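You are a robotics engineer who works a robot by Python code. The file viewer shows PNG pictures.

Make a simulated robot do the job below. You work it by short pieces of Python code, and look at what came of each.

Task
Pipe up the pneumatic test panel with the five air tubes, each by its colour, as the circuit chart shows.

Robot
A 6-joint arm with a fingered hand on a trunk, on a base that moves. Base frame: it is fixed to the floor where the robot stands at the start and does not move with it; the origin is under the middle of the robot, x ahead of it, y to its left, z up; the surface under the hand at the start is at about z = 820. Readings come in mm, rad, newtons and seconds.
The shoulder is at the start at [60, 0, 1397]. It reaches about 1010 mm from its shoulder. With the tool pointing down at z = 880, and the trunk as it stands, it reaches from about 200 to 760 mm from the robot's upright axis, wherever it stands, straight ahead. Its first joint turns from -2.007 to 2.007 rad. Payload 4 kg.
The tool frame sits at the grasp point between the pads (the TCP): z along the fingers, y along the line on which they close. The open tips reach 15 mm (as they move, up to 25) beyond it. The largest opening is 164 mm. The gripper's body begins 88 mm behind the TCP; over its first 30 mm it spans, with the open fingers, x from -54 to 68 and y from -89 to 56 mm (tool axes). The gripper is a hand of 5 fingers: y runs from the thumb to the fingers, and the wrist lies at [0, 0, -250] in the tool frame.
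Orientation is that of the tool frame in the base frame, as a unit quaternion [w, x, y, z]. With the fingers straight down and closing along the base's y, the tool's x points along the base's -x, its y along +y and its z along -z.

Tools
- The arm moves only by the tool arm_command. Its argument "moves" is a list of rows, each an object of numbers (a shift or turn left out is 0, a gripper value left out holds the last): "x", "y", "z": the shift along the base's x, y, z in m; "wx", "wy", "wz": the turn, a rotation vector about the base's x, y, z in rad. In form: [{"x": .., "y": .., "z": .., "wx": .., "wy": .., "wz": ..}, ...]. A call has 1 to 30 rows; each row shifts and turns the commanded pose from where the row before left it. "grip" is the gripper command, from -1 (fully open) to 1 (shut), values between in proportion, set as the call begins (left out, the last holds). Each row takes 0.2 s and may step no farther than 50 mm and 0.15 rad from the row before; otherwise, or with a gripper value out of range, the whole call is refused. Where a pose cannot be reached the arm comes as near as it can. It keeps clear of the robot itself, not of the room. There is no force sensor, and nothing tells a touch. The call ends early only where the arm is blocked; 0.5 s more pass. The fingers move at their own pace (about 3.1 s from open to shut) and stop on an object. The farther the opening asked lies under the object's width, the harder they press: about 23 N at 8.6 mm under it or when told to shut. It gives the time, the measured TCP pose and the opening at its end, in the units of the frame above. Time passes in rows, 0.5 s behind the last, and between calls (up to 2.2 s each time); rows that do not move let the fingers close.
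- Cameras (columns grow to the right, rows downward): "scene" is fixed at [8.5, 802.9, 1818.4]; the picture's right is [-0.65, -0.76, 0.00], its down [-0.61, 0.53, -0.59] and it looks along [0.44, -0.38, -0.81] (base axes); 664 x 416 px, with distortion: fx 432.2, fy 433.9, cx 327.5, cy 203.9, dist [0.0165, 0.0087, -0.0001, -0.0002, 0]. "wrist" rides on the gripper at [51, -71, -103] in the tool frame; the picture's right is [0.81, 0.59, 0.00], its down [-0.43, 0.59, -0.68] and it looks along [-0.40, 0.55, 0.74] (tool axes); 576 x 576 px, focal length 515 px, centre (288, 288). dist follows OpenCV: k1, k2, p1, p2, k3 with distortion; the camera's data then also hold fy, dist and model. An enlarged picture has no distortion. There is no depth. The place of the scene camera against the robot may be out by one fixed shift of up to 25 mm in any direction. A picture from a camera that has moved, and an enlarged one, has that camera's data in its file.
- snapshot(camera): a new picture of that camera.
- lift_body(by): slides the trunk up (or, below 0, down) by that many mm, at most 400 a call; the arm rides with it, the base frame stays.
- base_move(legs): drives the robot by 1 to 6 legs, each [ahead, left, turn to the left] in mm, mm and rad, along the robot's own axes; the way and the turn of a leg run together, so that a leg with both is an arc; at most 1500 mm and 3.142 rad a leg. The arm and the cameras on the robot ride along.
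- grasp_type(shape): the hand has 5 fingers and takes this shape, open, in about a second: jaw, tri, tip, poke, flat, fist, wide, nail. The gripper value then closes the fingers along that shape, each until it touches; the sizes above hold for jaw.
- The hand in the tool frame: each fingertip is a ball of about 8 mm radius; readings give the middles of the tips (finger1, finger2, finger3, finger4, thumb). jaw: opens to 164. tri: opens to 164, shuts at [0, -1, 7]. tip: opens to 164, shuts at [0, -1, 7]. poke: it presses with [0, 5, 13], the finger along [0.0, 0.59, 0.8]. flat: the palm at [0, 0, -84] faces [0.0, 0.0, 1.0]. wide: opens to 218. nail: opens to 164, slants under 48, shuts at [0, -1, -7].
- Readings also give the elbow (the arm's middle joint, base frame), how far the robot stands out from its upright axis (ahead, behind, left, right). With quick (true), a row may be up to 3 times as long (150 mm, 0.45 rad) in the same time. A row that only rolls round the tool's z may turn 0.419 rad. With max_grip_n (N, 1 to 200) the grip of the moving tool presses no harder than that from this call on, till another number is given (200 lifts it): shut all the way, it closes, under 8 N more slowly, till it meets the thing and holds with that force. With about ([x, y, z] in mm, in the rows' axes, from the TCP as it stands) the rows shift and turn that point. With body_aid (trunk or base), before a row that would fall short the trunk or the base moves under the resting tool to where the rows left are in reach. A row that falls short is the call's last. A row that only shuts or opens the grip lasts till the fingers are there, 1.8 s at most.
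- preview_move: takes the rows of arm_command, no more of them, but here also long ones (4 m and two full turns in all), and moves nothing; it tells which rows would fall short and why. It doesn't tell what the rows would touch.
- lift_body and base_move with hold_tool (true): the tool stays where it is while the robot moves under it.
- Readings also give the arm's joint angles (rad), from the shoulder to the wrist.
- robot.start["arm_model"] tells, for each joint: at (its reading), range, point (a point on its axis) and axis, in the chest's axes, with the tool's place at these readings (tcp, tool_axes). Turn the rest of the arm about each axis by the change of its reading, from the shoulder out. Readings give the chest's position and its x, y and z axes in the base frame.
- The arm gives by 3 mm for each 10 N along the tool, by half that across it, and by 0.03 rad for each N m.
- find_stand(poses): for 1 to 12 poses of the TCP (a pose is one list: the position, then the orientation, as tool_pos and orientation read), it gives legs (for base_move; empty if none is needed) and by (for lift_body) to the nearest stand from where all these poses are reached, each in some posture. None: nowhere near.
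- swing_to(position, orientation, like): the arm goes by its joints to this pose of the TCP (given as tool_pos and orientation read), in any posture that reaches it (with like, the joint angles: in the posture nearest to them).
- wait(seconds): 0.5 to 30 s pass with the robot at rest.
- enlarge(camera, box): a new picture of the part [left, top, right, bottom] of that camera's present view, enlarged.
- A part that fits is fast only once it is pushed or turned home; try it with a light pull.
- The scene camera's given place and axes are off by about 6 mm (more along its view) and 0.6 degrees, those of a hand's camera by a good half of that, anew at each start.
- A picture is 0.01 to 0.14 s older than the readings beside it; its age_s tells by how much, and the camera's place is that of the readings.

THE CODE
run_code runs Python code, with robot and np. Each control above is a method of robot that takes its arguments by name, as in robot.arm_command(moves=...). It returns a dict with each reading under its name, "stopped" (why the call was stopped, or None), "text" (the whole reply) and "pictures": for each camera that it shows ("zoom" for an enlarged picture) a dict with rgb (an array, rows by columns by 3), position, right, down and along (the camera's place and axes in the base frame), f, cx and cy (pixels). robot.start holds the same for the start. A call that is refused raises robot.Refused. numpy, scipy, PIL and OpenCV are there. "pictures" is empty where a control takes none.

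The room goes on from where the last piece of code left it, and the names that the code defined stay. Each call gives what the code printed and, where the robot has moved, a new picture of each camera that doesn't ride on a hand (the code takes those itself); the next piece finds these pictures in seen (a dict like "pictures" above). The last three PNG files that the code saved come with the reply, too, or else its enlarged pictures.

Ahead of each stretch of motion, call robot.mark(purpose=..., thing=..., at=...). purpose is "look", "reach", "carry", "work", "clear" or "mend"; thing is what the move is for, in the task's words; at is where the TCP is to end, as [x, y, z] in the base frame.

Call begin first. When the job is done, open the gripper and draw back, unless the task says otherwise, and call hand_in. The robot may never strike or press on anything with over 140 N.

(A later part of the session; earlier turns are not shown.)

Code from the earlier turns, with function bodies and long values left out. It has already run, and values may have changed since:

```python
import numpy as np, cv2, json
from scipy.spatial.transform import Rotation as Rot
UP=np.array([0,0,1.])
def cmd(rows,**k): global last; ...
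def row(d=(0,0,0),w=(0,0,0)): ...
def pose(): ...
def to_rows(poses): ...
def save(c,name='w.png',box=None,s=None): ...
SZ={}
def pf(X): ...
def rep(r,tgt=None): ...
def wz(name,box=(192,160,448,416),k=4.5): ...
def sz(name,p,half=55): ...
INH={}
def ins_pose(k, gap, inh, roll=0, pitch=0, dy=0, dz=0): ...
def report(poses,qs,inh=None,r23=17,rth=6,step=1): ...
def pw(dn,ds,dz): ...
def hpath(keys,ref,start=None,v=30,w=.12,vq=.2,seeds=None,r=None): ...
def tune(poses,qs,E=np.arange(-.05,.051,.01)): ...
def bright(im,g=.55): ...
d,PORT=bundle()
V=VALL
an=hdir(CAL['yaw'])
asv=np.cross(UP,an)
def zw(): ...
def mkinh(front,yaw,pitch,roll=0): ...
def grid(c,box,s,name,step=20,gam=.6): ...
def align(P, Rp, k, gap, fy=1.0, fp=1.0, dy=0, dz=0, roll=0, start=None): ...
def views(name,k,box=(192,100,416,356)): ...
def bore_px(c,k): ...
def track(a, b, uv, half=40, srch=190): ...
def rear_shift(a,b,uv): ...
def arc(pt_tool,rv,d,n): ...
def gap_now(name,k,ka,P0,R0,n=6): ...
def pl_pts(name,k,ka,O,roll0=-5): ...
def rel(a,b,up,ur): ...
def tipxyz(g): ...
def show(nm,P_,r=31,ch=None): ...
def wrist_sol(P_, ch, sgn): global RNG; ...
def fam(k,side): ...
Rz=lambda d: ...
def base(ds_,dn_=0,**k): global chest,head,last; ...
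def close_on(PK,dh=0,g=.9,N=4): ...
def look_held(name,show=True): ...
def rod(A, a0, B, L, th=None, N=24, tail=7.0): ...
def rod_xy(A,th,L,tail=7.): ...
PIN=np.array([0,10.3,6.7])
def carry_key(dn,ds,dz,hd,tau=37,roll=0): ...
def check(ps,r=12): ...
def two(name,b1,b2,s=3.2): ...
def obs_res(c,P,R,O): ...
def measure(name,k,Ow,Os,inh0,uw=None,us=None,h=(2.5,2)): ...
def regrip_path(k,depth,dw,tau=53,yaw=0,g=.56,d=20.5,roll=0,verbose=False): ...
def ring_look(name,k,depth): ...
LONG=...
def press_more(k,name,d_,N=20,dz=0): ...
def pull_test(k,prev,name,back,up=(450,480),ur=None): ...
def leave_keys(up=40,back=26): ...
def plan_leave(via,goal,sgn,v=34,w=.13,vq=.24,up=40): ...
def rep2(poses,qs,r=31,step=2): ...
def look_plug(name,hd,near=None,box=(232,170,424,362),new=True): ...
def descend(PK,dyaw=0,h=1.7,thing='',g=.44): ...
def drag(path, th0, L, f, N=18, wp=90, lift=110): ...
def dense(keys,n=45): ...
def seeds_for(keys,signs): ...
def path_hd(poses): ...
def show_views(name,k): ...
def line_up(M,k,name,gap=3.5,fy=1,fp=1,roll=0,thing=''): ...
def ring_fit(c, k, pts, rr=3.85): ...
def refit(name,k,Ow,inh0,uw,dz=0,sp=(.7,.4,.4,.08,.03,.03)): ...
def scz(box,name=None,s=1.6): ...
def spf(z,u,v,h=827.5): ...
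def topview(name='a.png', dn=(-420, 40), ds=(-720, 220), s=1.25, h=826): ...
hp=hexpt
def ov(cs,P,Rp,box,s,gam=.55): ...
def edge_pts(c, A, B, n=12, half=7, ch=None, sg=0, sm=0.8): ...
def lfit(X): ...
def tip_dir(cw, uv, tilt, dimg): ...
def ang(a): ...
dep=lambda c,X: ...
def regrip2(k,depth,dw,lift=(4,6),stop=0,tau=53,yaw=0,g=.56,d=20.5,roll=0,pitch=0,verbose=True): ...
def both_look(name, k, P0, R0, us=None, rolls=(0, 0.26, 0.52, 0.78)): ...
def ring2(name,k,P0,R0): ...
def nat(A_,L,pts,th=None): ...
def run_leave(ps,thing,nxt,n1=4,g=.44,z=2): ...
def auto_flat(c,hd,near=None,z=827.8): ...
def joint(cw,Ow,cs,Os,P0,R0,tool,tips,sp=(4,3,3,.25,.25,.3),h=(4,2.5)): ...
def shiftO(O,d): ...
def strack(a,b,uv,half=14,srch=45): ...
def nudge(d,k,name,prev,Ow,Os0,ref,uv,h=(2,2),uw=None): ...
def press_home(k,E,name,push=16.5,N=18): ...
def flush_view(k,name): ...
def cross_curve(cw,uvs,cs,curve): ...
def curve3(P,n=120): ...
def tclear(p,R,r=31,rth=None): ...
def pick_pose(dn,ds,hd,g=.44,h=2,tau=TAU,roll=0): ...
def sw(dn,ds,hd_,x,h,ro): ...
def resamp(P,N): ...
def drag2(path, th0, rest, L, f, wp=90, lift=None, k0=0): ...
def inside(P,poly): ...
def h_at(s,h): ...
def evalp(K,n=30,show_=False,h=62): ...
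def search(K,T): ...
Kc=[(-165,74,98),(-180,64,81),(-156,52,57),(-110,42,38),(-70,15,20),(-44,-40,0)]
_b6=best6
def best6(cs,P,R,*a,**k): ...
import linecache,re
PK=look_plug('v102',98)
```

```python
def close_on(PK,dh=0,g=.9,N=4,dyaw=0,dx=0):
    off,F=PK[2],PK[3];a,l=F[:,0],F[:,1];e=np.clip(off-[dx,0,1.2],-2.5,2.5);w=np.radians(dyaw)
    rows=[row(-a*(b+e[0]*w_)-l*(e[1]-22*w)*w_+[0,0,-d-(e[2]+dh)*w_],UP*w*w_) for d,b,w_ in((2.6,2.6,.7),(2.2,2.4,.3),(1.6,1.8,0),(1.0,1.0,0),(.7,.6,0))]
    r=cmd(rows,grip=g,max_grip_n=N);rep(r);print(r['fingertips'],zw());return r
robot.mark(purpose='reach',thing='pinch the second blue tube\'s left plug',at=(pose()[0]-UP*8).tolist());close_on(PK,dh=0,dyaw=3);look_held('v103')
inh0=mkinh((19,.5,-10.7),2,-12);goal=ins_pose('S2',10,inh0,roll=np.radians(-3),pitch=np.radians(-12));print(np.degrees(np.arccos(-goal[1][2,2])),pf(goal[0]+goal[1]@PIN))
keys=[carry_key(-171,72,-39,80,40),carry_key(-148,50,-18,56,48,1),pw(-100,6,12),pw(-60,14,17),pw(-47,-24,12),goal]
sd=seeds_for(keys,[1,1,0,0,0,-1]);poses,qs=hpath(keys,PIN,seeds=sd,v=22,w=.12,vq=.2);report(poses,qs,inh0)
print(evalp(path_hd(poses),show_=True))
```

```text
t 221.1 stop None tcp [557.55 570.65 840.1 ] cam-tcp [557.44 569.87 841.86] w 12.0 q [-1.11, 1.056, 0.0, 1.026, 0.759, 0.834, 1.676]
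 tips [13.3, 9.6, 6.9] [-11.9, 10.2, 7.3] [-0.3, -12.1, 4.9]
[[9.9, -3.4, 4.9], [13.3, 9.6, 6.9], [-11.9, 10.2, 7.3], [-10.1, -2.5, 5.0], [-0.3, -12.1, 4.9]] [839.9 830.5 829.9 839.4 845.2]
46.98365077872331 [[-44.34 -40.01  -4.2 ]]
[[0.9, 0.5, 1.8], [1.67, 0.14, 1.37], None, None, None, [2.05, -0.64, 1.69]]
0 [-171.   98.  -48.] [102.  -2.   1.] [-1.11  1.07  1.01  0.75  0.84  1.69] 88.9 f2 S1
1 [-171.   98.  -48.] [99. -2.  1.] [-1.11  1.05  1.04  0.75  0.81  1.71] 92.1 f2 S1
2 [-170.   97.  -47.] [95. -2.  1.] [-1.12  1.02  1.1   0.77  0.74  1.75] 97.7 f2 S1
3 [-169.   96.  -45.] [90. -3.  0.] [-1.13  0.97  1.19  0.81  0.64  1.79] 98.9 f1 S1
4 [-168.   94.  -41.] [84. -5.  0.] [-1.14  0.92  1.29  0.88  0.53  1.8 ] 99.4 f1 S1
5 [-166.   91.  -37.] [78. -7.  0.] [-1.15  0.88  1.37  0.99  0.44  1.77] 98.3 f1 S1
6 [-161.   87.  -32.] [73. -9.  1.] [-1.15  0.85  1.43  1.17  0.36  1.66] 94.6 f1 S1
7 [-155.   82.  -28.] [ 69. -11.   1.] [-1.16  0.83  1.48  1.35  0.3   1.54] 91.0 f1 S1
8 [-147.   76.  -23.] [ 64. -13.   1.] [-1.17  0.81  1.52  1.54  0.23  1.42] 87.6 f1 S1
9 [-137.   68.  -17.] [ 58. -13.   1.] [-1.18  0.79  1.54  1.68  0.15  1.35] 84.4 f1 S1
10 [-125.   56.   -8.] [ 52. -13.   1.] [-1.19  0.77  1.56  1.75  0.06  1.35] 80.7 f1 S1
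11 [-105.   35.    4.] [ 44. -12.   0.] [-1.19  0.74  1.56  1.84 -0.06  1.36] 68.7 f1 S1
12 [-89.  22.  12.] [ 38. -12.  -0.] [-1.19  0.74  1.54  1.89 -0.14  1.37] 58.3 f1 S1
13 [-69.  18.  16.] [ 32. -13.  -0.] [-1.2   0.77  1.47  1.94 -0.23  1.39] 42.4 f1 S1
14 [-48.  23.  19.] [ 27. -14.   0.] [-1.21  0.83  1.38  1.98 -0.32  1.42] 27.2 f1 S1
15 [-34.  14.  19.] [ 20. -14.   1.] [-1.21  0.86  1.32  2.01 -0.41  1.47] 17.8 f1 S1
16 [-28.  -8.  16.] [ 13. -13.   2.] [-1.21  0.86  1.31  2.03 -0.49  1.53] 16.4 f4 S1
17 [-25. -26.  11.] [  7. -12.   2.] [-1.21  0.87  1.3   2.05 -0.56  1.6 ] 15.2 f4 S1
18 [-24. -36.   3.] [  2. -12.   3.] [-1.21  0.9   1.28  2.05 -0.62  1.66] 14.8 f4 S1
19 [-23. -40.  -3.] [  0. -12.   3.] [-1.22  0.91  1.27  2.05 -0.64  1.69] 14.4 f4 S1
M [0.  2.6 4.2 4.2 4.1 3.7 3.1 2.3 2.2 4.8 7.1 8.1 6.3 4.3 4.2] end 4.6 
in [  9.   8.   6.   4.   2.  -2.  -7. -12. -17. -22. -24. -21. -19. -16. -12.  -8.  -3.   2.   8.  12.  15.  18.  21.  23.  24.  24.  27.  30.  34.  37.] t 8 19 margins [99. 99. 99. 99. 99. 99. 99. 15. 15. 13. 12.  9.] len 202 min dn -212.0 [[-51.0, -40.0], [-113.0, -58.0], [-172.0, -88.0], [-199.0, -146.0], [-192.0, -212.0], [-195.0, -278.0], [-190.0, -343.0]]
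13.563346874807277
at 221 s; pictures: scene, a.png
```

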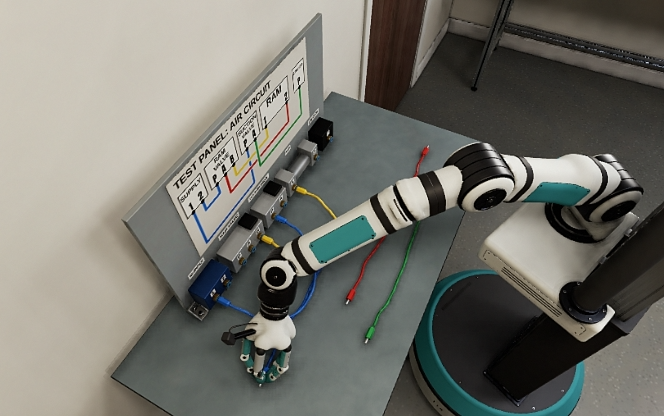

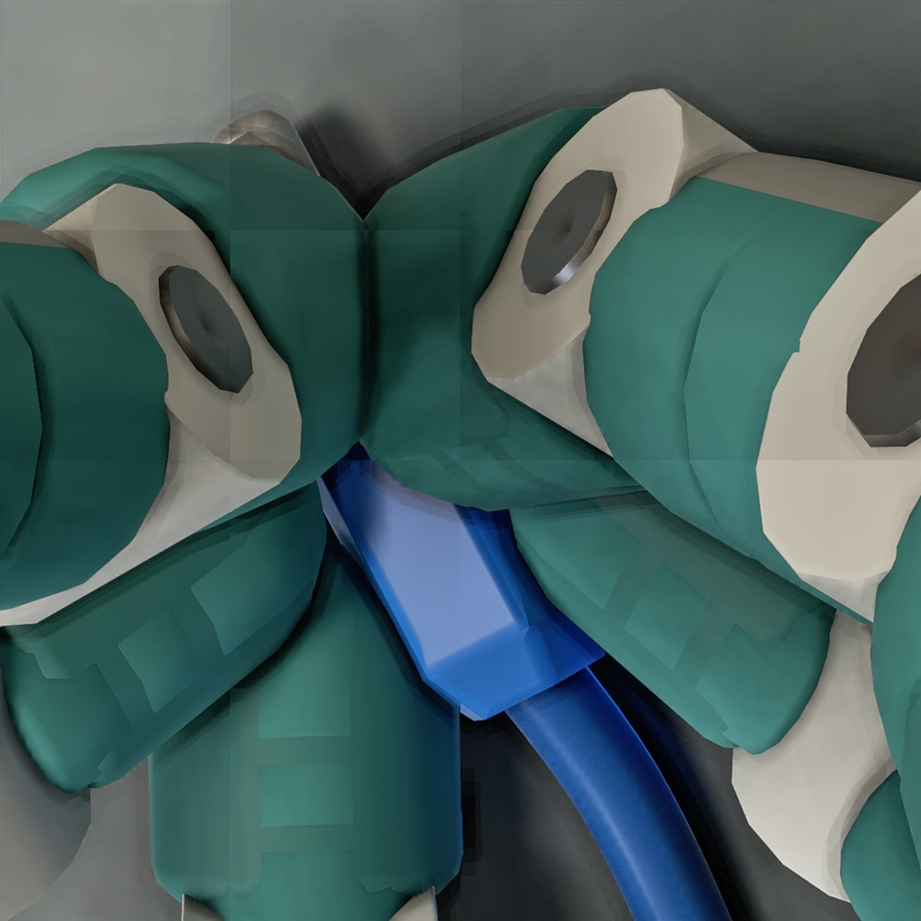

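```python
keys=[carry_key(-171,72,-39,79,40),carry_key(-148,50,-18,55,48,1),carry_key(-100,6,12,31,53,2),carry_key(-60,14,17,30,52,2),carry_key(-47,-24,12,8,50,3),goal]
sd=seeds_for(keys,[1,1,-1,-1,-1,-1]);poses,qs=hpath(keys,PIN,seeds=sd,v=24,w=.125,vq=.22);report(poses,qs,inh0)
print(evalp(path_hd(poses),show_=True),[tclear(*P_,14,11)[0] for P_ in poses]);ps=tune(poses,qs,np.arange(-.03,.031,.004))
```

```text
[[0.9, 0.49, 1.82], [1.7, 0.13, 1.35], [1.15, -0.23, 2.2], [1.61, -0.19, 1.72], [1.9, -0.51, 1.72], [2.05, -0.64, 1.69]]
0 [-171.   98.  -48.] [102.  -2.   1.] [-1.11  1.07  1.01  0.75  0.84  1.69] 88.9 f2 S1
1 [-171.   98.  -48.] [99. -2.  1.] [-1.11  1.05  1.04  0.75  0.81  1.72] 92.2 f2 S1
2 [-170.   97.  -47.] [95. -2.  1.] [-1.12  1.01  1.11  0.77  0.73  1.76] 97.9 f1 S1
3 [-169.   96.  -44.] [88. -3.  1.] [-1.14  0.96  1.21  0.81  0.62  1.8 ] 98.9 f1 S1
4 [-168.   93.  -41.] [81. -5.  0.] [-1.15  0.91  1.31  0.89  0.49  1.81] 99.5 f1 S1
5 [-164.   89.  -36.] [75. -8.  1.] [-1.16  0.87  1.39  1.05  0.4   1.75] 97.0 f1 S1
6 [-158.   85.  -31.] [ 70. -10.   2.] [-1.16  0.84  1.46  1.26  0.33  1.63] 93.0 f1 S1
7 [-151.   80.  -26.] [ 64. -12.   3.] [-1.16  0.82  1.5   1.47  0.26  1.49] 89.7 f1 S1
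8 [-142.   72.  -20.] [ 59. -13.   2.] [-1.18  0.8   1.54  1.68  0.18  1.35] 86.2 f1 S1
9 [-130.   61.  -12.] [ 54. -12.  -1.] [-1.2   0.78  1.55  1.68  0.06  1.39] 83.8 f1 S1
10 [-116.   46.   -3.] [ 47. -13.  -1.] [-1.21  0.75  1.56  1.5  -0.06  1.66] 78.0 f1 S1
11 [-107.   37.    3.] [ 41. -14.  -1.] [-1.22  0.75  1.58  1.36 -0.13  1.87] 72.8 f1 S1
12 [-96.  26.  10.] [ 36. -16.   1.] [-1.22  0.74  1.59  1.22 -0.2   2.09] 66.3 f1 S1
13 [-78.  16.  17.] [ 32. -18.   2.] [-1.2   0.75  1.58  1.16 -0.23  2.19] 50.6 f1 S1
14 [-61.  21.  19.] [ 33. -18.   0.] [-1.19  0.78  1.51  1.34 -0.21  1.98] 36.4 f1 S1
15 [-47.  25.  20.] [ 33. -17.   0.] [-1.18  0.81  1.45  1.54 -0.19  1.77] 25.7 f1 S1
16 [-36.  19.  20.] [ 27. -17.   4.] [-1.17  0.82  1.42  1.68 -0.22  1.73] 17.6 f1 S1
17 [-31.   4.  19.] [ 20. -16.   4.] [-1.19  0.83  1.4   1.76 -0.32  1.73] 16.7 f1 S1
18 [-28. -11.  16.] [ 14. -16.   3.] [-1.2   0.84  1.38  1.84 -0.44  1.73] 16.7 f4 S1
19 [-25. -26.  12.] [  7. -15.   3.] [-1.21  0.86  1.33  1.93 -0.55  1.72] 15.8 f4 S1
20 [-24. -35.   3.] [  2. -13.   3.] [-1.22  0.89  1.29  2.01 -0.61  1.7 ] 14.9 f4 S1
21 [-23. -40.  -3.] [  0. -12.   3.] [-1.22  0.91  1.27  2.05 -0.64  1.69] 14.4 f4 S1
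M [0.  2.6 4.4 4.8 4.5 3.5 3.6 3.5 3.2 3.7 5.1 5.6 5.2 4.3 4.6] end 4.9 
in [  9.   8.   6.   4.   2.  -2.  -6. -11. -16. -22. -25. -23. -22. -20. -17. -13.  -7.  -1.   5.  11.  17.  21.  25.  27.  27.  27.  28.  31.  34.  38.] t 8 19 margins [99. 99. 99. 99. 99. 99. 99. 99. 15. 15. 12.  9.] len 203 min dn -213.0 [[-51.0, -40.0], [-113.0, -58.0], [-172.0, -89.0], [-198.0, -148.0], [-190.0, -214.0], [-194.0, -280.0], [-189.0, -345.0]]
11.998951830157242 [np.float64(25.6), np.float64(26.2), np.float64(27.3), np.float64(29.1), np.float64(31.0), np.float64(30.4), np.float64(28.1), np.float64(25.5), np.float64(22.5), np.float64(22.9), np.float64(23.0), np.float64(20.6), np.float64(19.5), np.float64(16.7), np.float64(14.4), np.float64(12.9), np.float64(11.1), np.float64(11.8), np.float64(10.3), np.float64(9.6), np.float64(6.5), np.float64(5.1)]
ok eps [0.006, 0.01, 0.014]
at 221 s; pictures: scene
```

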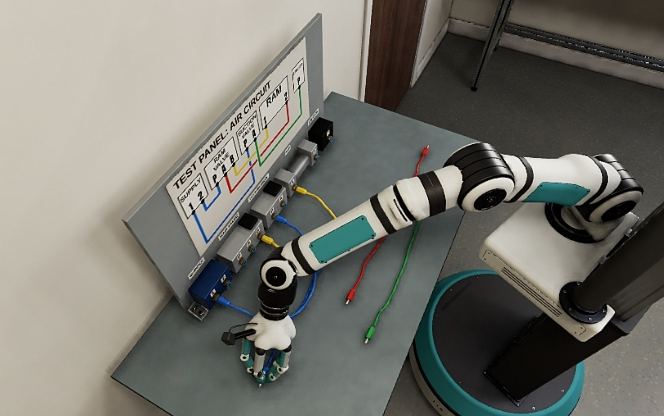

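```python
rowsC=to_rows(ps);robot.mark(purpose='carry',thing='the second blue tube\'s left plug to '+LONG['S2'],at=goal[0].tolist());r=cmd(rowsC[:12]);rep(r,ps[12]);print(r['fingertips'])
c=wz('v104',(96,150,480,576),2.4);save(bright(c['rgb'],.65),'a.png',s=1);z=scz((230,260,350,350),'b.png',1.5)
```

```text
t 224.0 stop None tcp [610.66 503.05 893.5 ] cam-tcp [611.51 502.47 894.18] w 12.0 q [-1.227, 0.733, 0.0, 1.595, 1.239, -0.206, 2.077]
 tips [12.6, 9.5, 5.6] [-11.9, 10.2, 7.3] [-0.3, -12.1, 4.9]
 err [-0.77  0.64 -1.49] rot(mrad) [-1.17 -4.07 -2.74]
[[9.9, -3.4, 4.9], [12.6, 9.5, 5.6], [-11.9, 10.2, 7.3], [-10.1, -2.5, 5.0], [-0.3, -12.1, 4.9]]
at 224 s; pictures: scene, a.png, b.png
```

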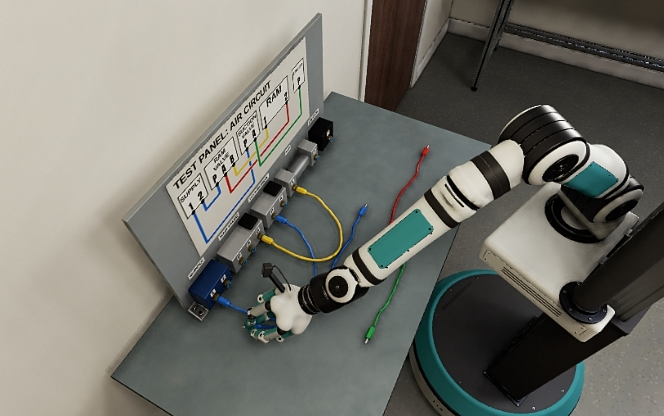

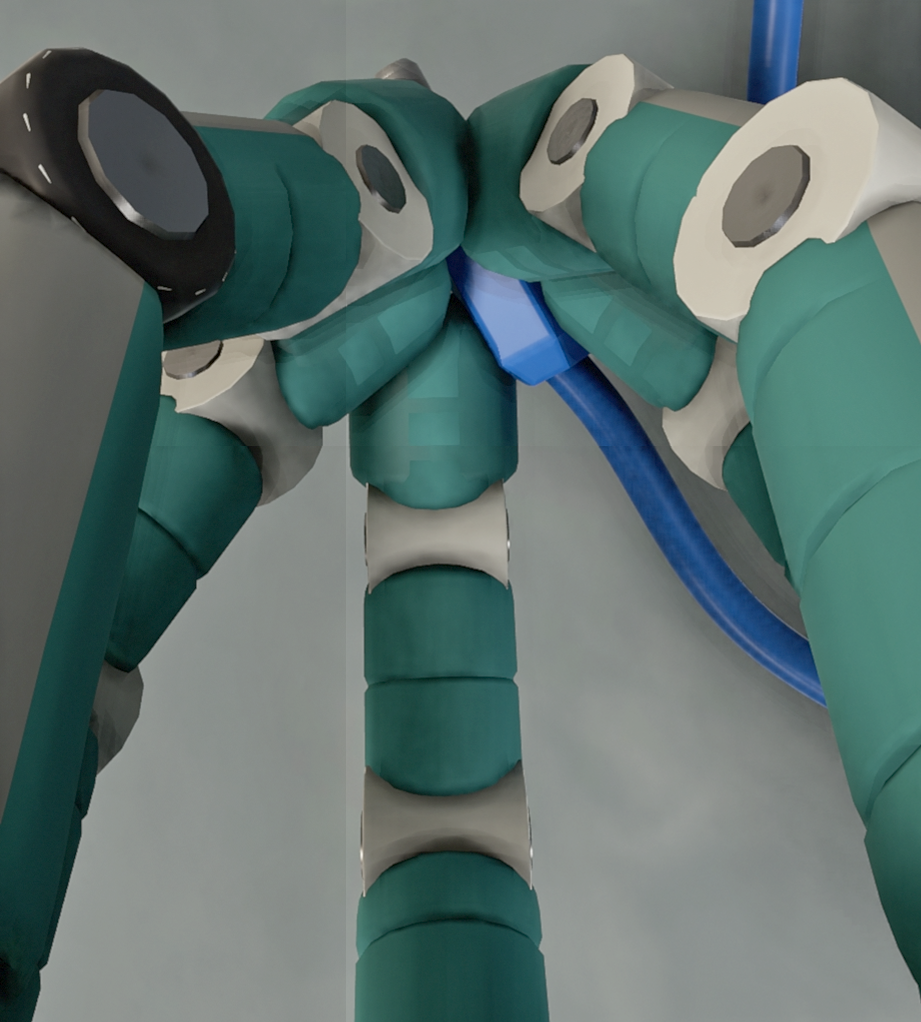

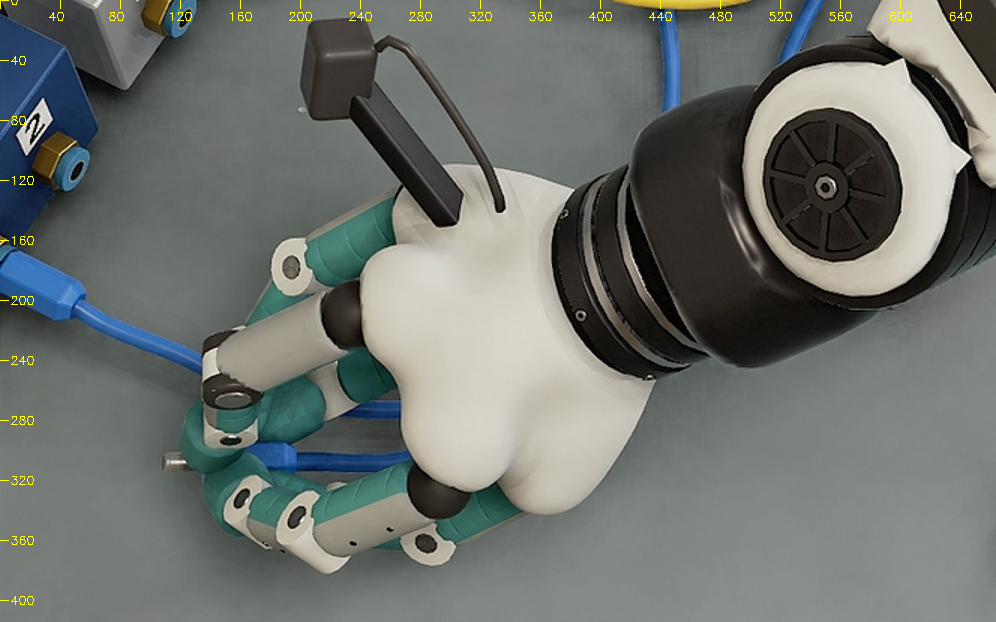

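```python
r=cmd(rowsC[12:]);rep(r,goal);print(r['fingertips']);robot.snapshot(camera='wrist');show_views('v105','S2')
```

```text
t 226.2 stop None tcp [681.93 447.64 883.1 ] cam-tcp [682.27 445.99 882.86] w 12.1 q [-1.222, 0.902, 0.0, 1.278, 2.035, -0.648, 1.71]
 tips [10.7, 9.5, 6.3] [-11.2, 9.7, 6.8] [-0.3, -12.1, 4.9]
 err [ 0.58  0.22 -1.44] rot(mrad) [-1.73 -3.71 -4.18]
[[8.2, -2.5, 5.0], [10.7, 9.5, 6.3], [-11.2, 9.7, 6.8], [-8.9, -3.0, 4.6], [-0.3, -12.1, 4.9]]
bores [250.87 222.77] [313.31 198.77]
at 226 s; pictures: scene, a.png, b.png
```

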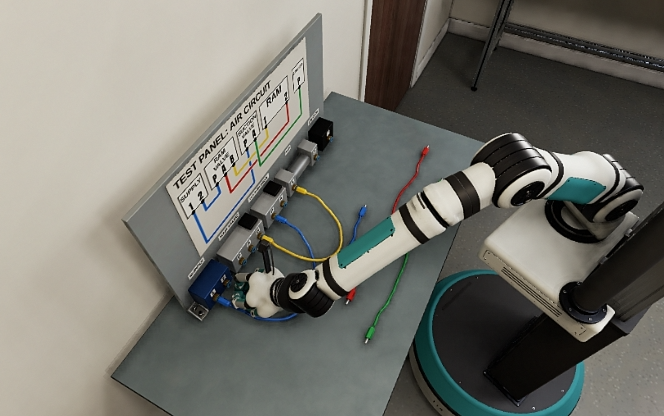

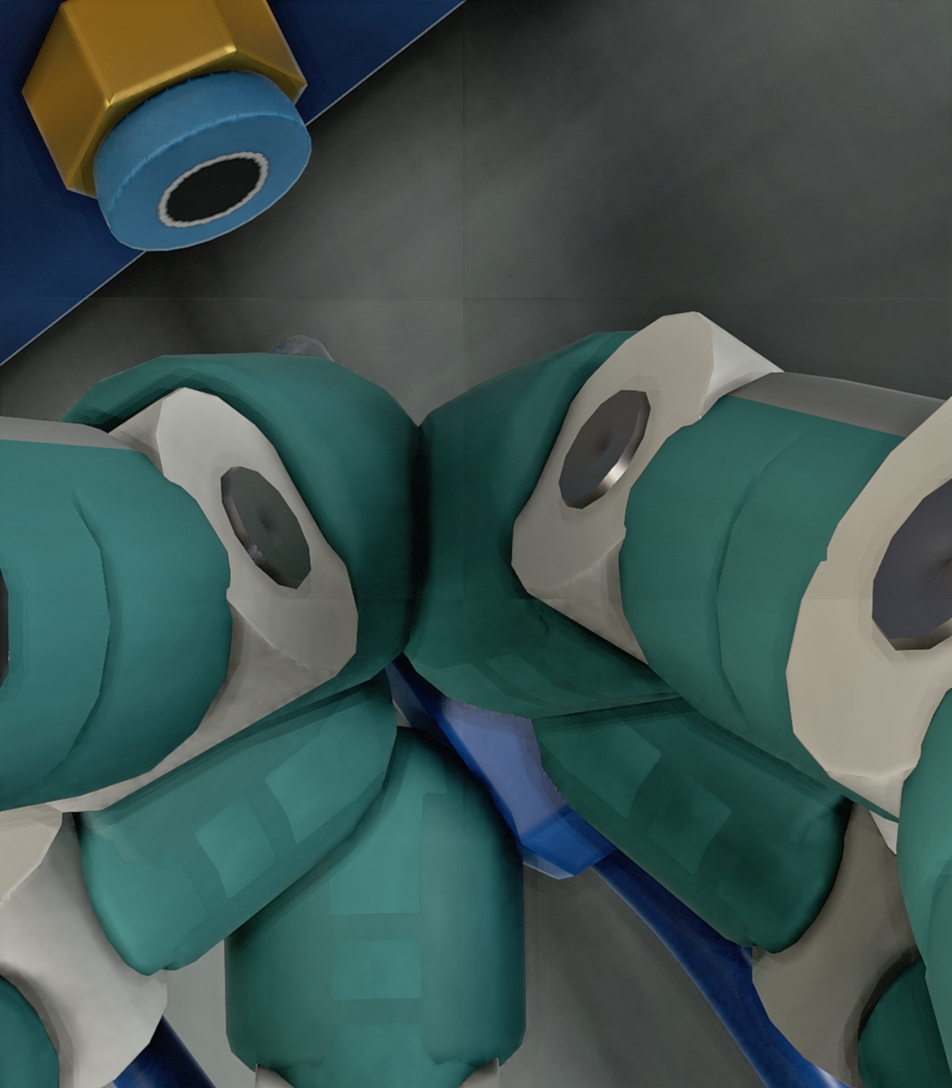

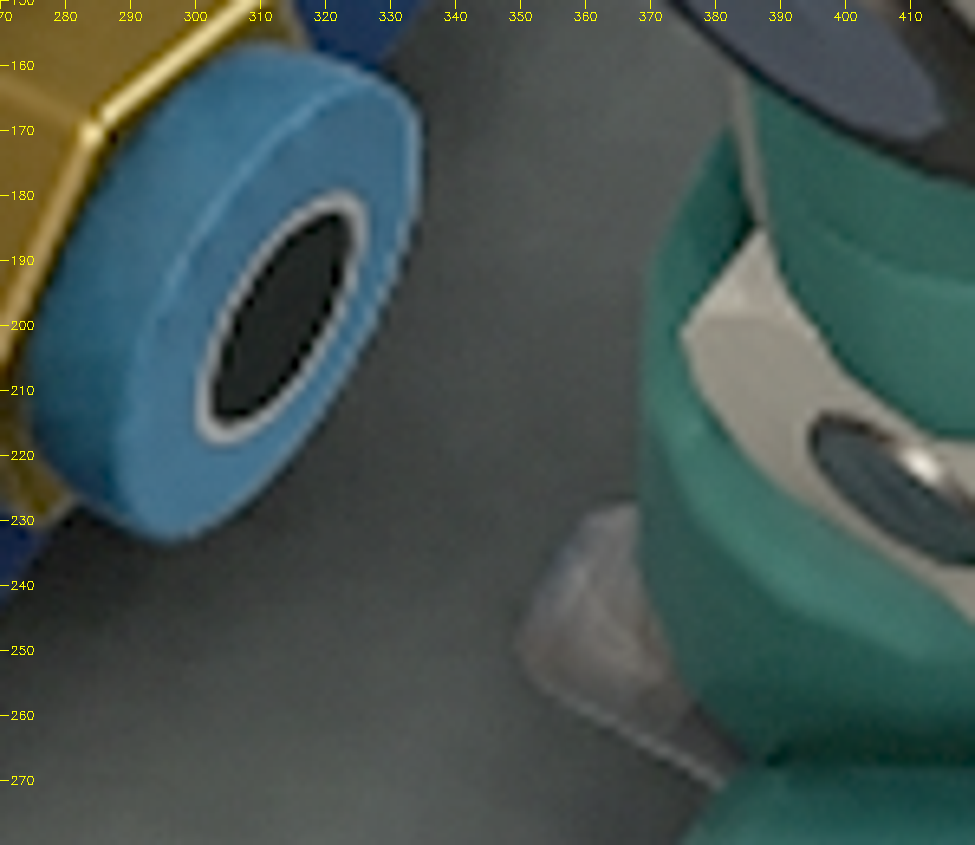

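```python
two('v105',(300,370,440,470),(470,800,760,1070),3.0);z=sz('v105',PORT['S2']-an*6,28);grid(z,(330,210,640,400),3.6,'b.png',20,.55)
c=wz('v105w',(150,330,520,576),3);z2=scz((240,290,320,340),'d.png',1.3);save(np.vstack([bright(c['rgb'],.6),np.pad(cv2.resize(bright(z2['rgb'],.7),None,fx=1.4,fy=1.4),((0,0),(0,c['rgb'].shape[1]-930),(0,0)))]),'c.png',s=.9)
```

```text
at 226 s; pictures: b.png, d.png, c.png
```

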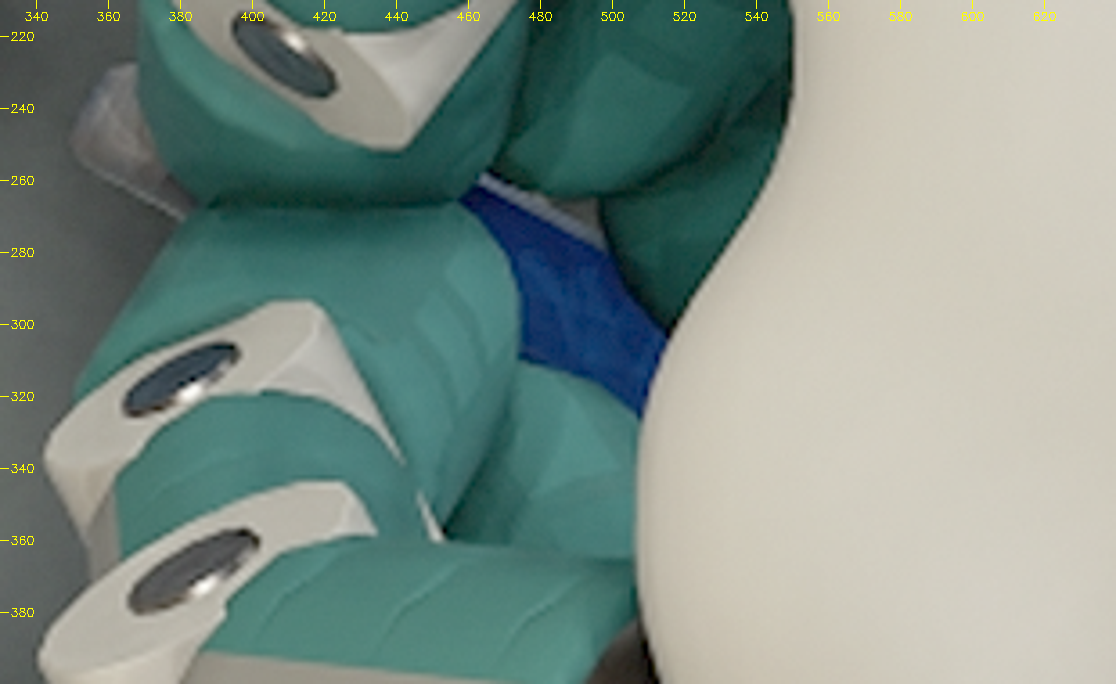

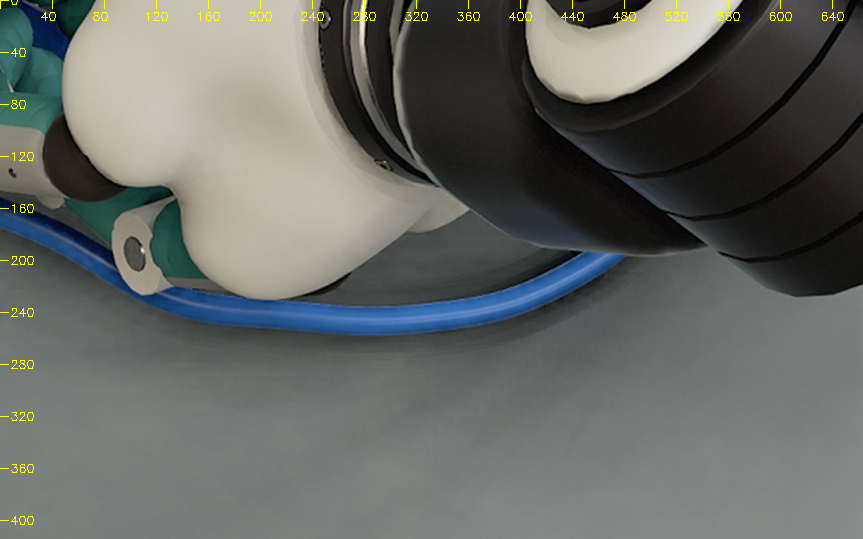

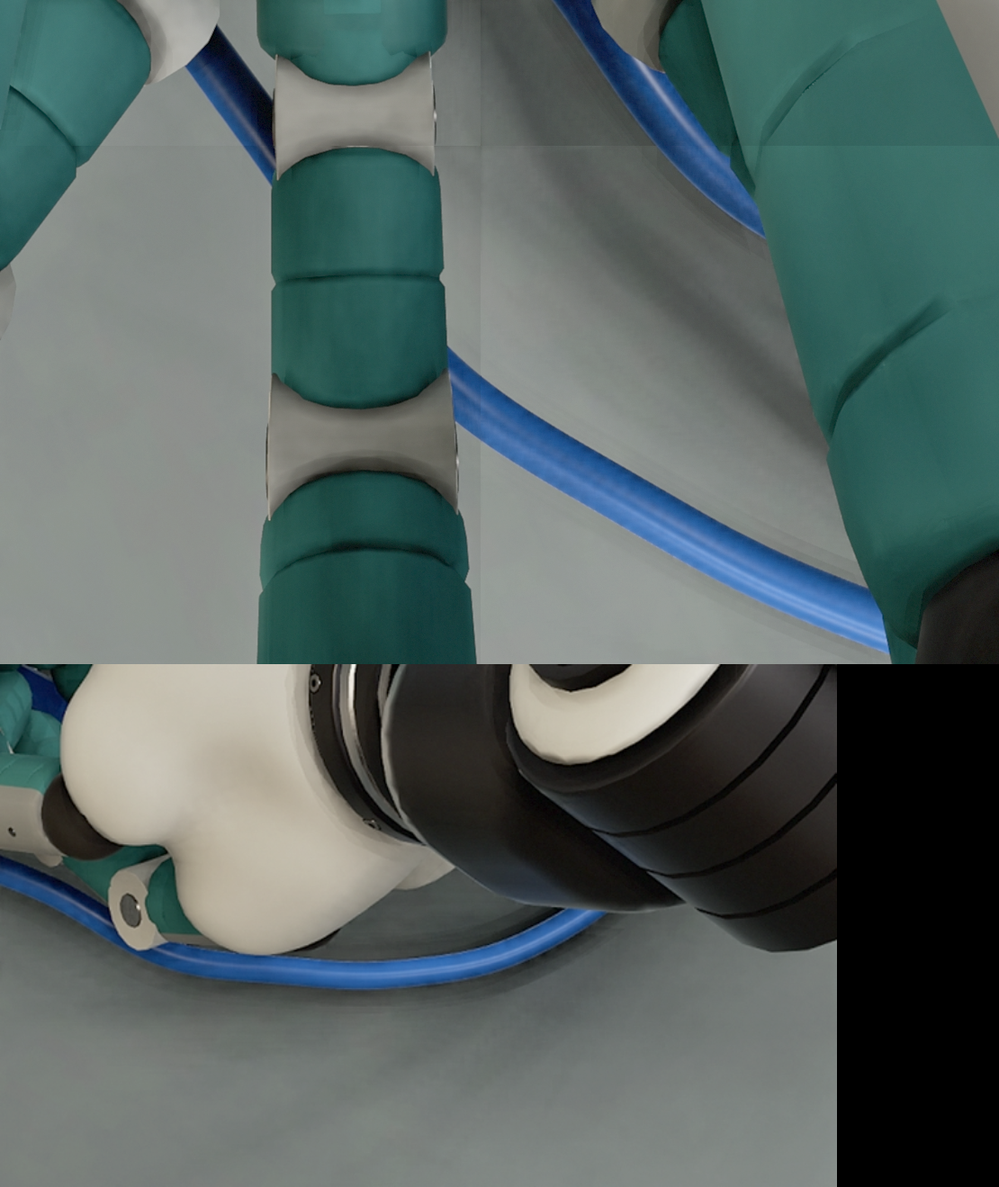

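```python
two('v105',(300,370,440,470),(470,800,760,1070),3.2);grid(SZ['v105'],(335,215,405,285),11,'b.png',5,.55)
```

```text
at 226 s; pictures: a.png, b.png
```

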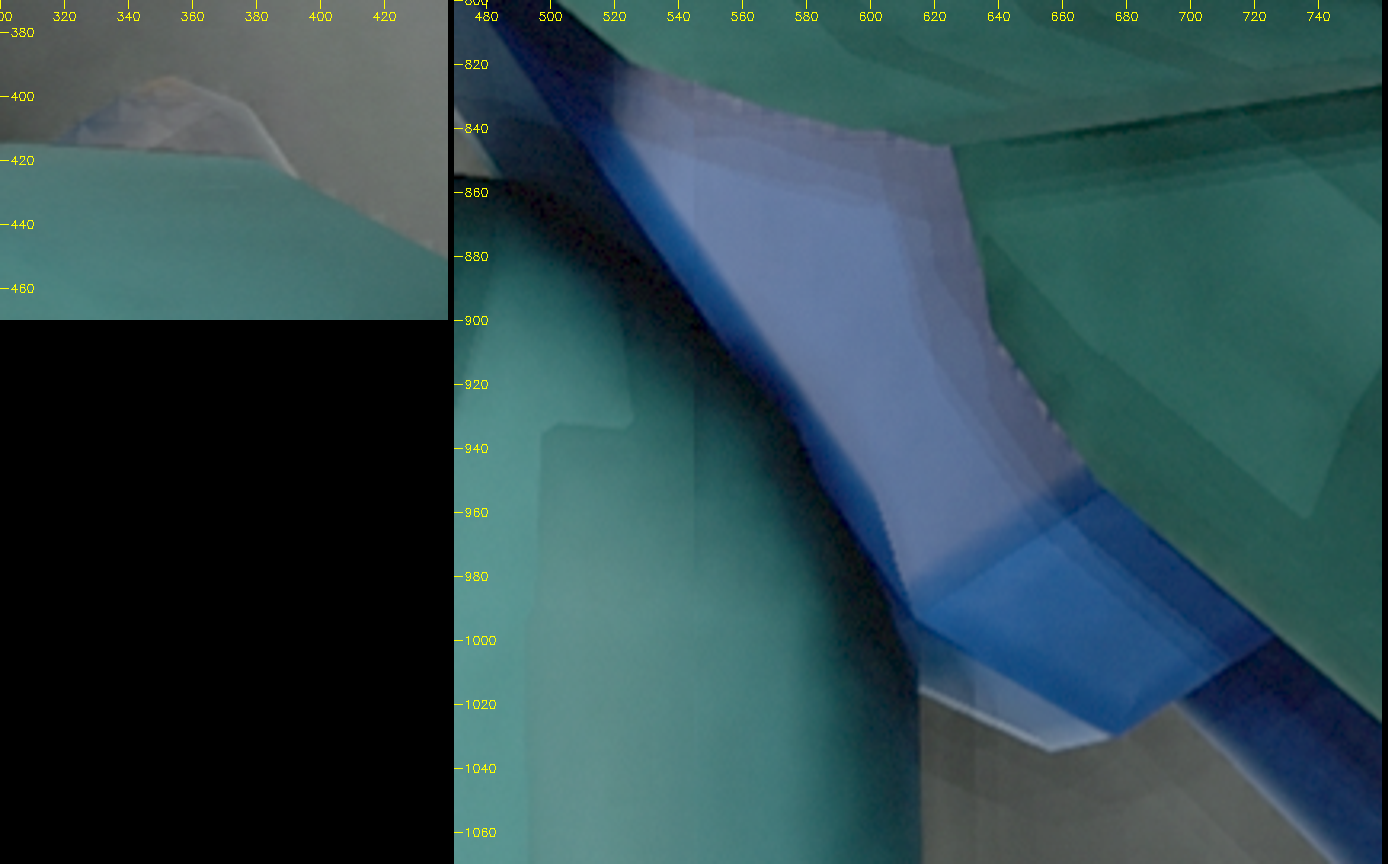

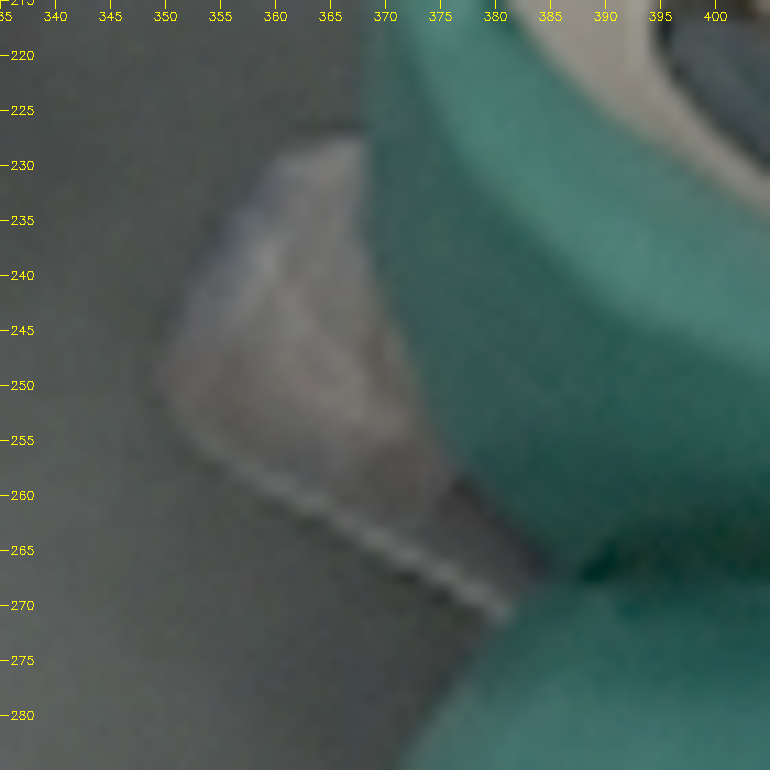

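```python
Ow=[('s',1,[(380,408),(392,425)],1.5),('e',(335,400),1.5),('p',hp(-28,60,5),(677,1030),2),('p',hp(-28,0,5),(656,1035),2),('p',hp(-24,60,7.5),(614,993),2.5),
    ('l',(hp(-28,60,5),hp(-28,120,5)),[(725,999)],2.),('l',(hp(-24,60,7.5),hp(-24,120,7.5)),[(673,952)],2.),('l',(hp(-24,60,7.5),hp(0,60,7.5)),[(484,812),(556,908)],2.),('l',(hp(-24,0,7.5),hp(0,0,7.5)),[(471,834),(484,855)],2.)]
Os=[('s',-1,[(357,258.8),(380,271.5)],1.),('e',(354.5,238.5),1.),('s',1,[(367,227)],1.5)]
M=measure('v105','S2',Ow,Os,mkinh((19,1,-11),6,-18,0),h=(6,3))
```

```text
bore px [250.9 222.8] offset [-0.5  0.4 -0.1]
res [-0.3 -0.3  0.4 -0.   0.9 -0.3 -0.3  0.2 -0.  -0.6 -0.9  1.1  0.9  0.2 -0.6  0.2 -0.1  0.9 -0.5 -0.3  0.2 -0.2  0.2  0.2 -0.  -2.4 -0.4  0.9]
sd [0.1  0.17 0.47 0.01 0.02 0.01 0.38] dlos -2.42
tip rel port (in,left,up) [-10.8   2.6  -3. ] yaw(left+),pitch(down+),roll [  3.6 -15.    5.7]
front(level frame) [ 19.3    2.41 -15.01] tip [ 32.3    3.76 -11.62] yaw,pitch(down+),roll [  5.92 -14.57   2.8 ]
   finger 1 in plug frame [-20.74 -10.39   9.8 ]
   finger 2 in plug frame [-18.46  11.29   7.65]
   finger 4 in plug frame [-2.23 -0.27 21.82]
at 226 s; pictures: a.png
```

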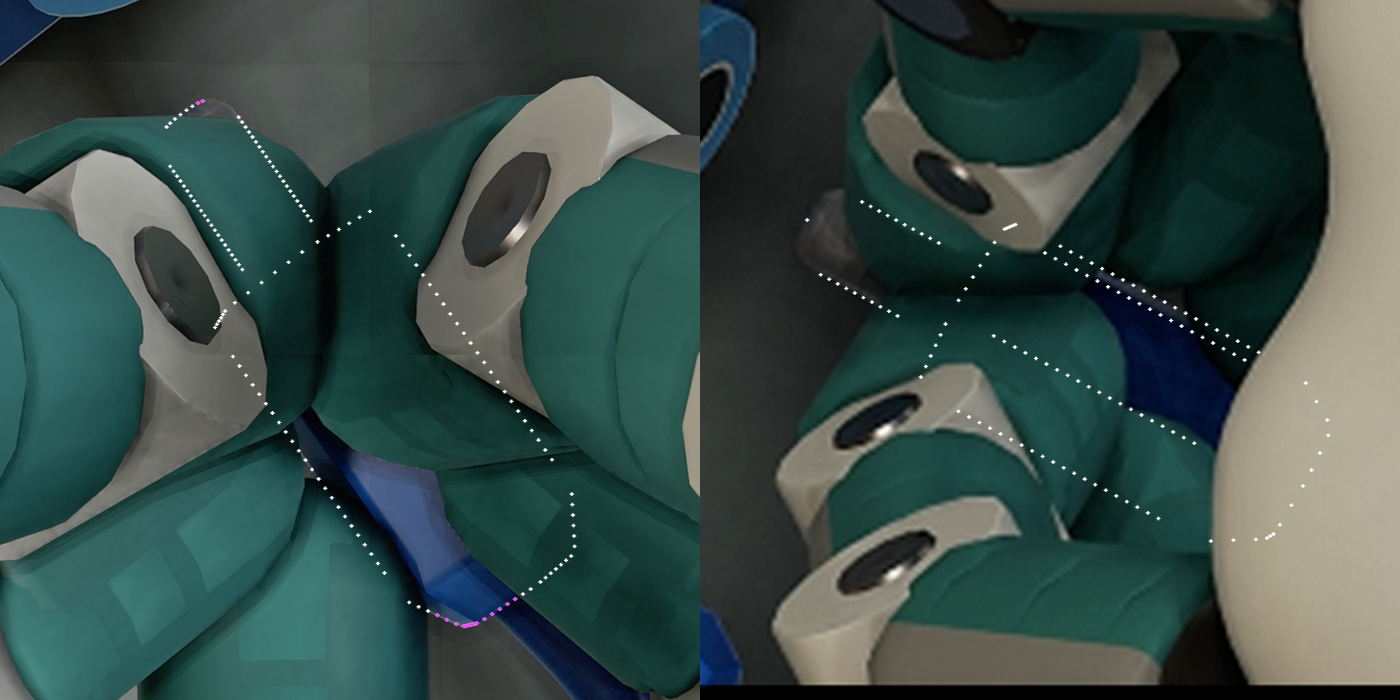

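```python
def settle(): 
    for _ in range(3): robot.snapshot(camera='wrist')
def step_to(M,k,name,gap,fy=0,fp=0,roll=0,dz=0,dy=0,thing='',purpose='carry',v=6,w=.05):
    P,Rp,p,R,dw=M;g=align(P,Rp,k,gap,fy,fp,dy=dy,dz=dz,start=(p,R),roll=np.radians(roll));st=pose();d=g[0]-p;n=int(max(2,np.ceil(np.linalg.norm(d)/v*1.5),np.ceil(np.linalg.norm(Rot.from_matrix(g[1]@R.T).as_rotvec())/w)))
    wt=np.sin((np.arange(n)+.5)/n*np.pi)**.5;wt/=wt.sum();rv=Rot.from_matrix(g[1]@R.T).as_rotvec();rows=[row(d*x,rv*x) for x in wt];t=robot.preview_move(moves=rows)['text']
    if not t.startswith('every'): print(t);return
    robot.mark(purpose=purpose,thing=thing+' to '+LONG[k],at=g[0].tolist());r=cmd(rows);print('asked',pf(PORT['S1']+d)[0].round(1),r['fingertips'][1:3],r['grip_width']);settle();views(name,k)
step_to(M,'S2','v106',2.5,.5,0,thing='the second blue tube\'s left plug')
dd,sc=strack('v105','v106',(364,250),16,70);print(dd,sc,track('v105','v106',(650,1000),36,30),track('v105','v106',(355,408),24,30))
M=measure('v106','S2',Ow,shiftO(Os,dd),INH['v105'],h=(8,3),us=bore_px(SZ['v105'],'S2'))
```

```text
asked [ 8.2 -1.6  3. ] [[10.7, 9.5, 6.3], [-11.2, 9.7, 6.8]] 12.1
[-28.69 -30.94] 0.79367304 (array([650, 999]), 0.97) (array([385, 415]), 0.64)
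bore px [304.  365.1] offset [-0.4  0.4  0. ]
res [-0.2 -0.2  0.3 -0.1  0.8 -0.3 -0.4  0.1  0.1 -0.5 -0.9  1.1  0.9  0.2  0.2 -0.2  0.1  0.5 -1.2 -0.1 -0.1  0.3  0.   0.   0.  -1.1 -0.5  0.3]
sd [0.09 0.15 0.47 0.01 0.02 0.01 0.38] dlos -1.13
tip rel port (in,left,up) [-3.1  0.5 -0.1] yaw(left+),pitch(down+),roll [  2.1 -14.6   5.6]
front(level frame) [ 19.35   2.52 -15.29] tip [ 32.35   3.88 -11.92] yaw,pitch(down+),roll [  5.96 -14.44   2.8 ]
   finger 1 in plug frame [-20.76 -10.47  10.05]
   finger 2 in plug frame [-18.46  11.21   7.89]
   finger 4 in plug frame [-2.27 -0.35 22.11]
at 227 s; pictures: scene, a.png
```

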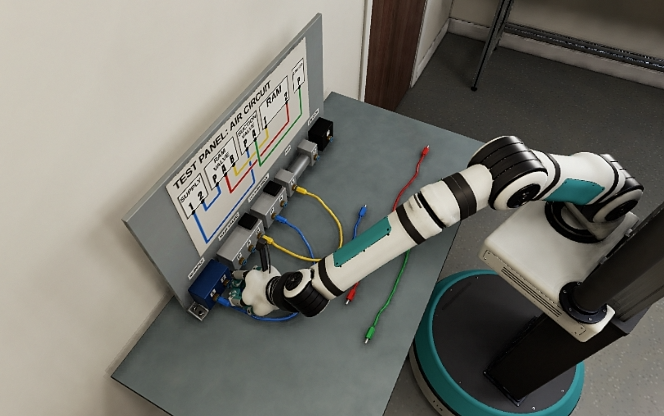

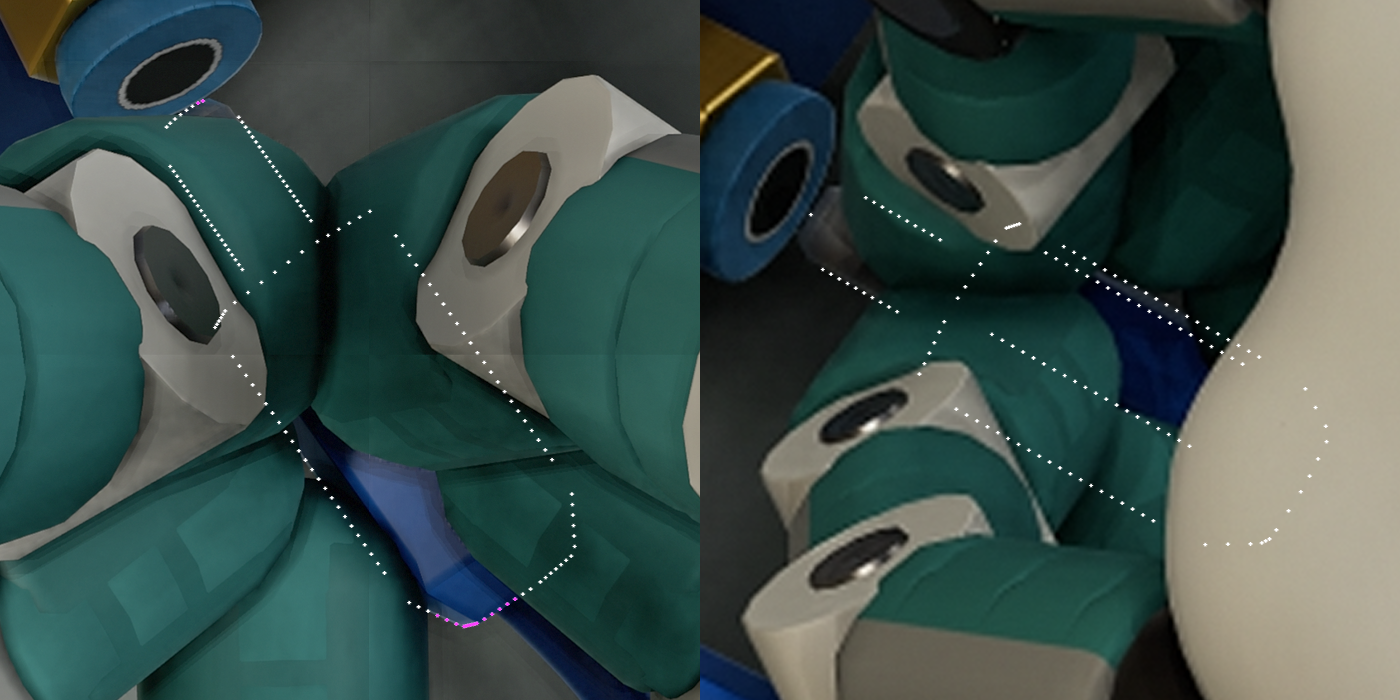

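```python
p,R=pose();robot.mark(purpose='work',thing='push the second blue tube into '+LONG['S2'],at=(p+an*10+UP*5).tolist())
r=cmd([row(an*2.2-asv*.4),row(an*1.8+UP*.2),row(an*1.4+UP*.3)]);settle();print(r['fingertips'],pf(pose()[0])-pf(p));c,z=views('v107','S2');rear_shift('v106','v107',(650,1000));print(track('v106','v107',(330,200),30,120))
def duo(name,box=(250,140,430,290)):
    l,t,r_,b=box;save(np.hstack([bright(V[name]['rgb'][200:1100,170:800],.6),cv2.resize(bright(SZ[name]['rgb'][t:b,l:r_],.55),(1080,900),interpolation=cv2.INTER_CUBIC)]),'a.png',s=.85)
duo('v107')
```

```text
[[8.2, -2.5, 5.0], [10.7, 9.5, 6.3], [-11.2, 9.7, 6.8], [-8.9, -3.0, 4.6], [-0.3, -12.1, 4.9]] [[ 5.97 -0.93  0.04]]
rear moved px [ 0. -1.] 0.98 mm [ 0.  -0.1]
(array([360, 289]), 0.98)
at 228 s; pictures: scene, a.png
```

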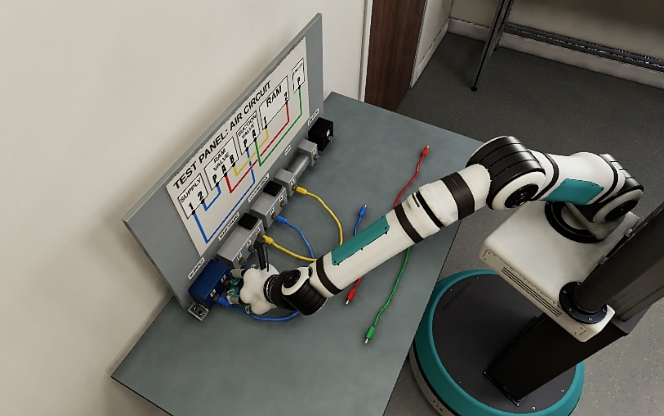

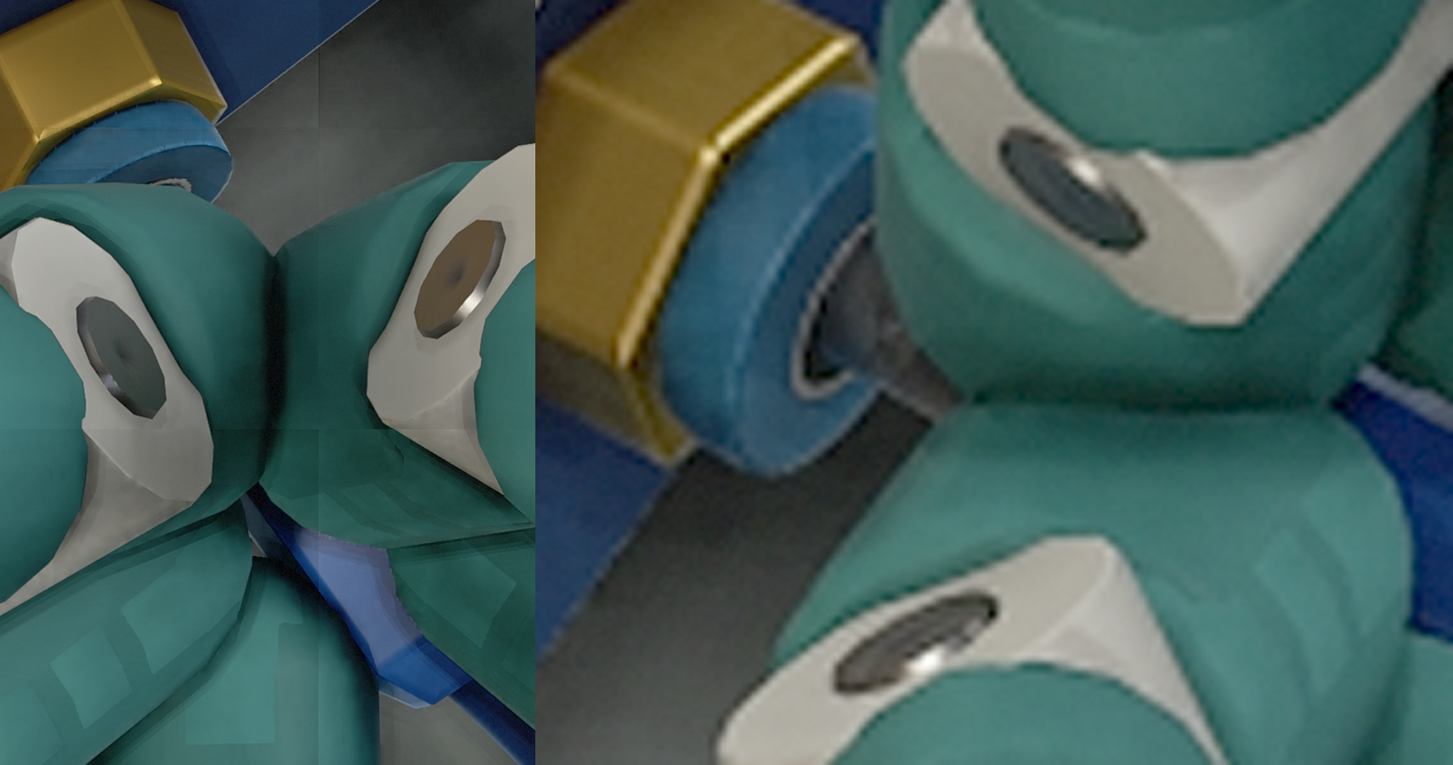

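```python
def level_feed(k,depth,deg,feed,dw,n=3):
    p,R=pose();tip=PORT[k]+an*(depth-1)-dw;rows=[];q=p.copy()
    for i in range(n):
        D=Rot.from_rotvec(asv*np.radians(deg)/n);q2=tip+D.apply(q-tip)+an*feed/n;tip=tip+an*feed/n;rows.append(row(q2-q,D.as_rotvec()));q=q2
    r=cmd(rows);settle();print(r['fingertips'][1:3],r['grip_width'],'asked',(pf(q)-pf(p)).round(1),'moved',(pf(pose()[0])-pf(p)).round(1))
level_feed('S2',2.7,5,2,M[4]);c,z=views('v108','S2');rear_shift('v107','v108',(650,1000));print(track('v107','v108',(360,289),30,120));duo('v108')
```

```text
[[10.7, 9.5, 6.3], [-11.6, 11.8, 6.9]] 12.1 asked [[3.1 0.  2.7]] moved [[3.2 0.7 3.8]]
rear moved px [33. 26.] 0.7 mm [1.9 1.5]
(array([382, 334]), 0.93)
at 229 s; pictures: scene, a.png
```

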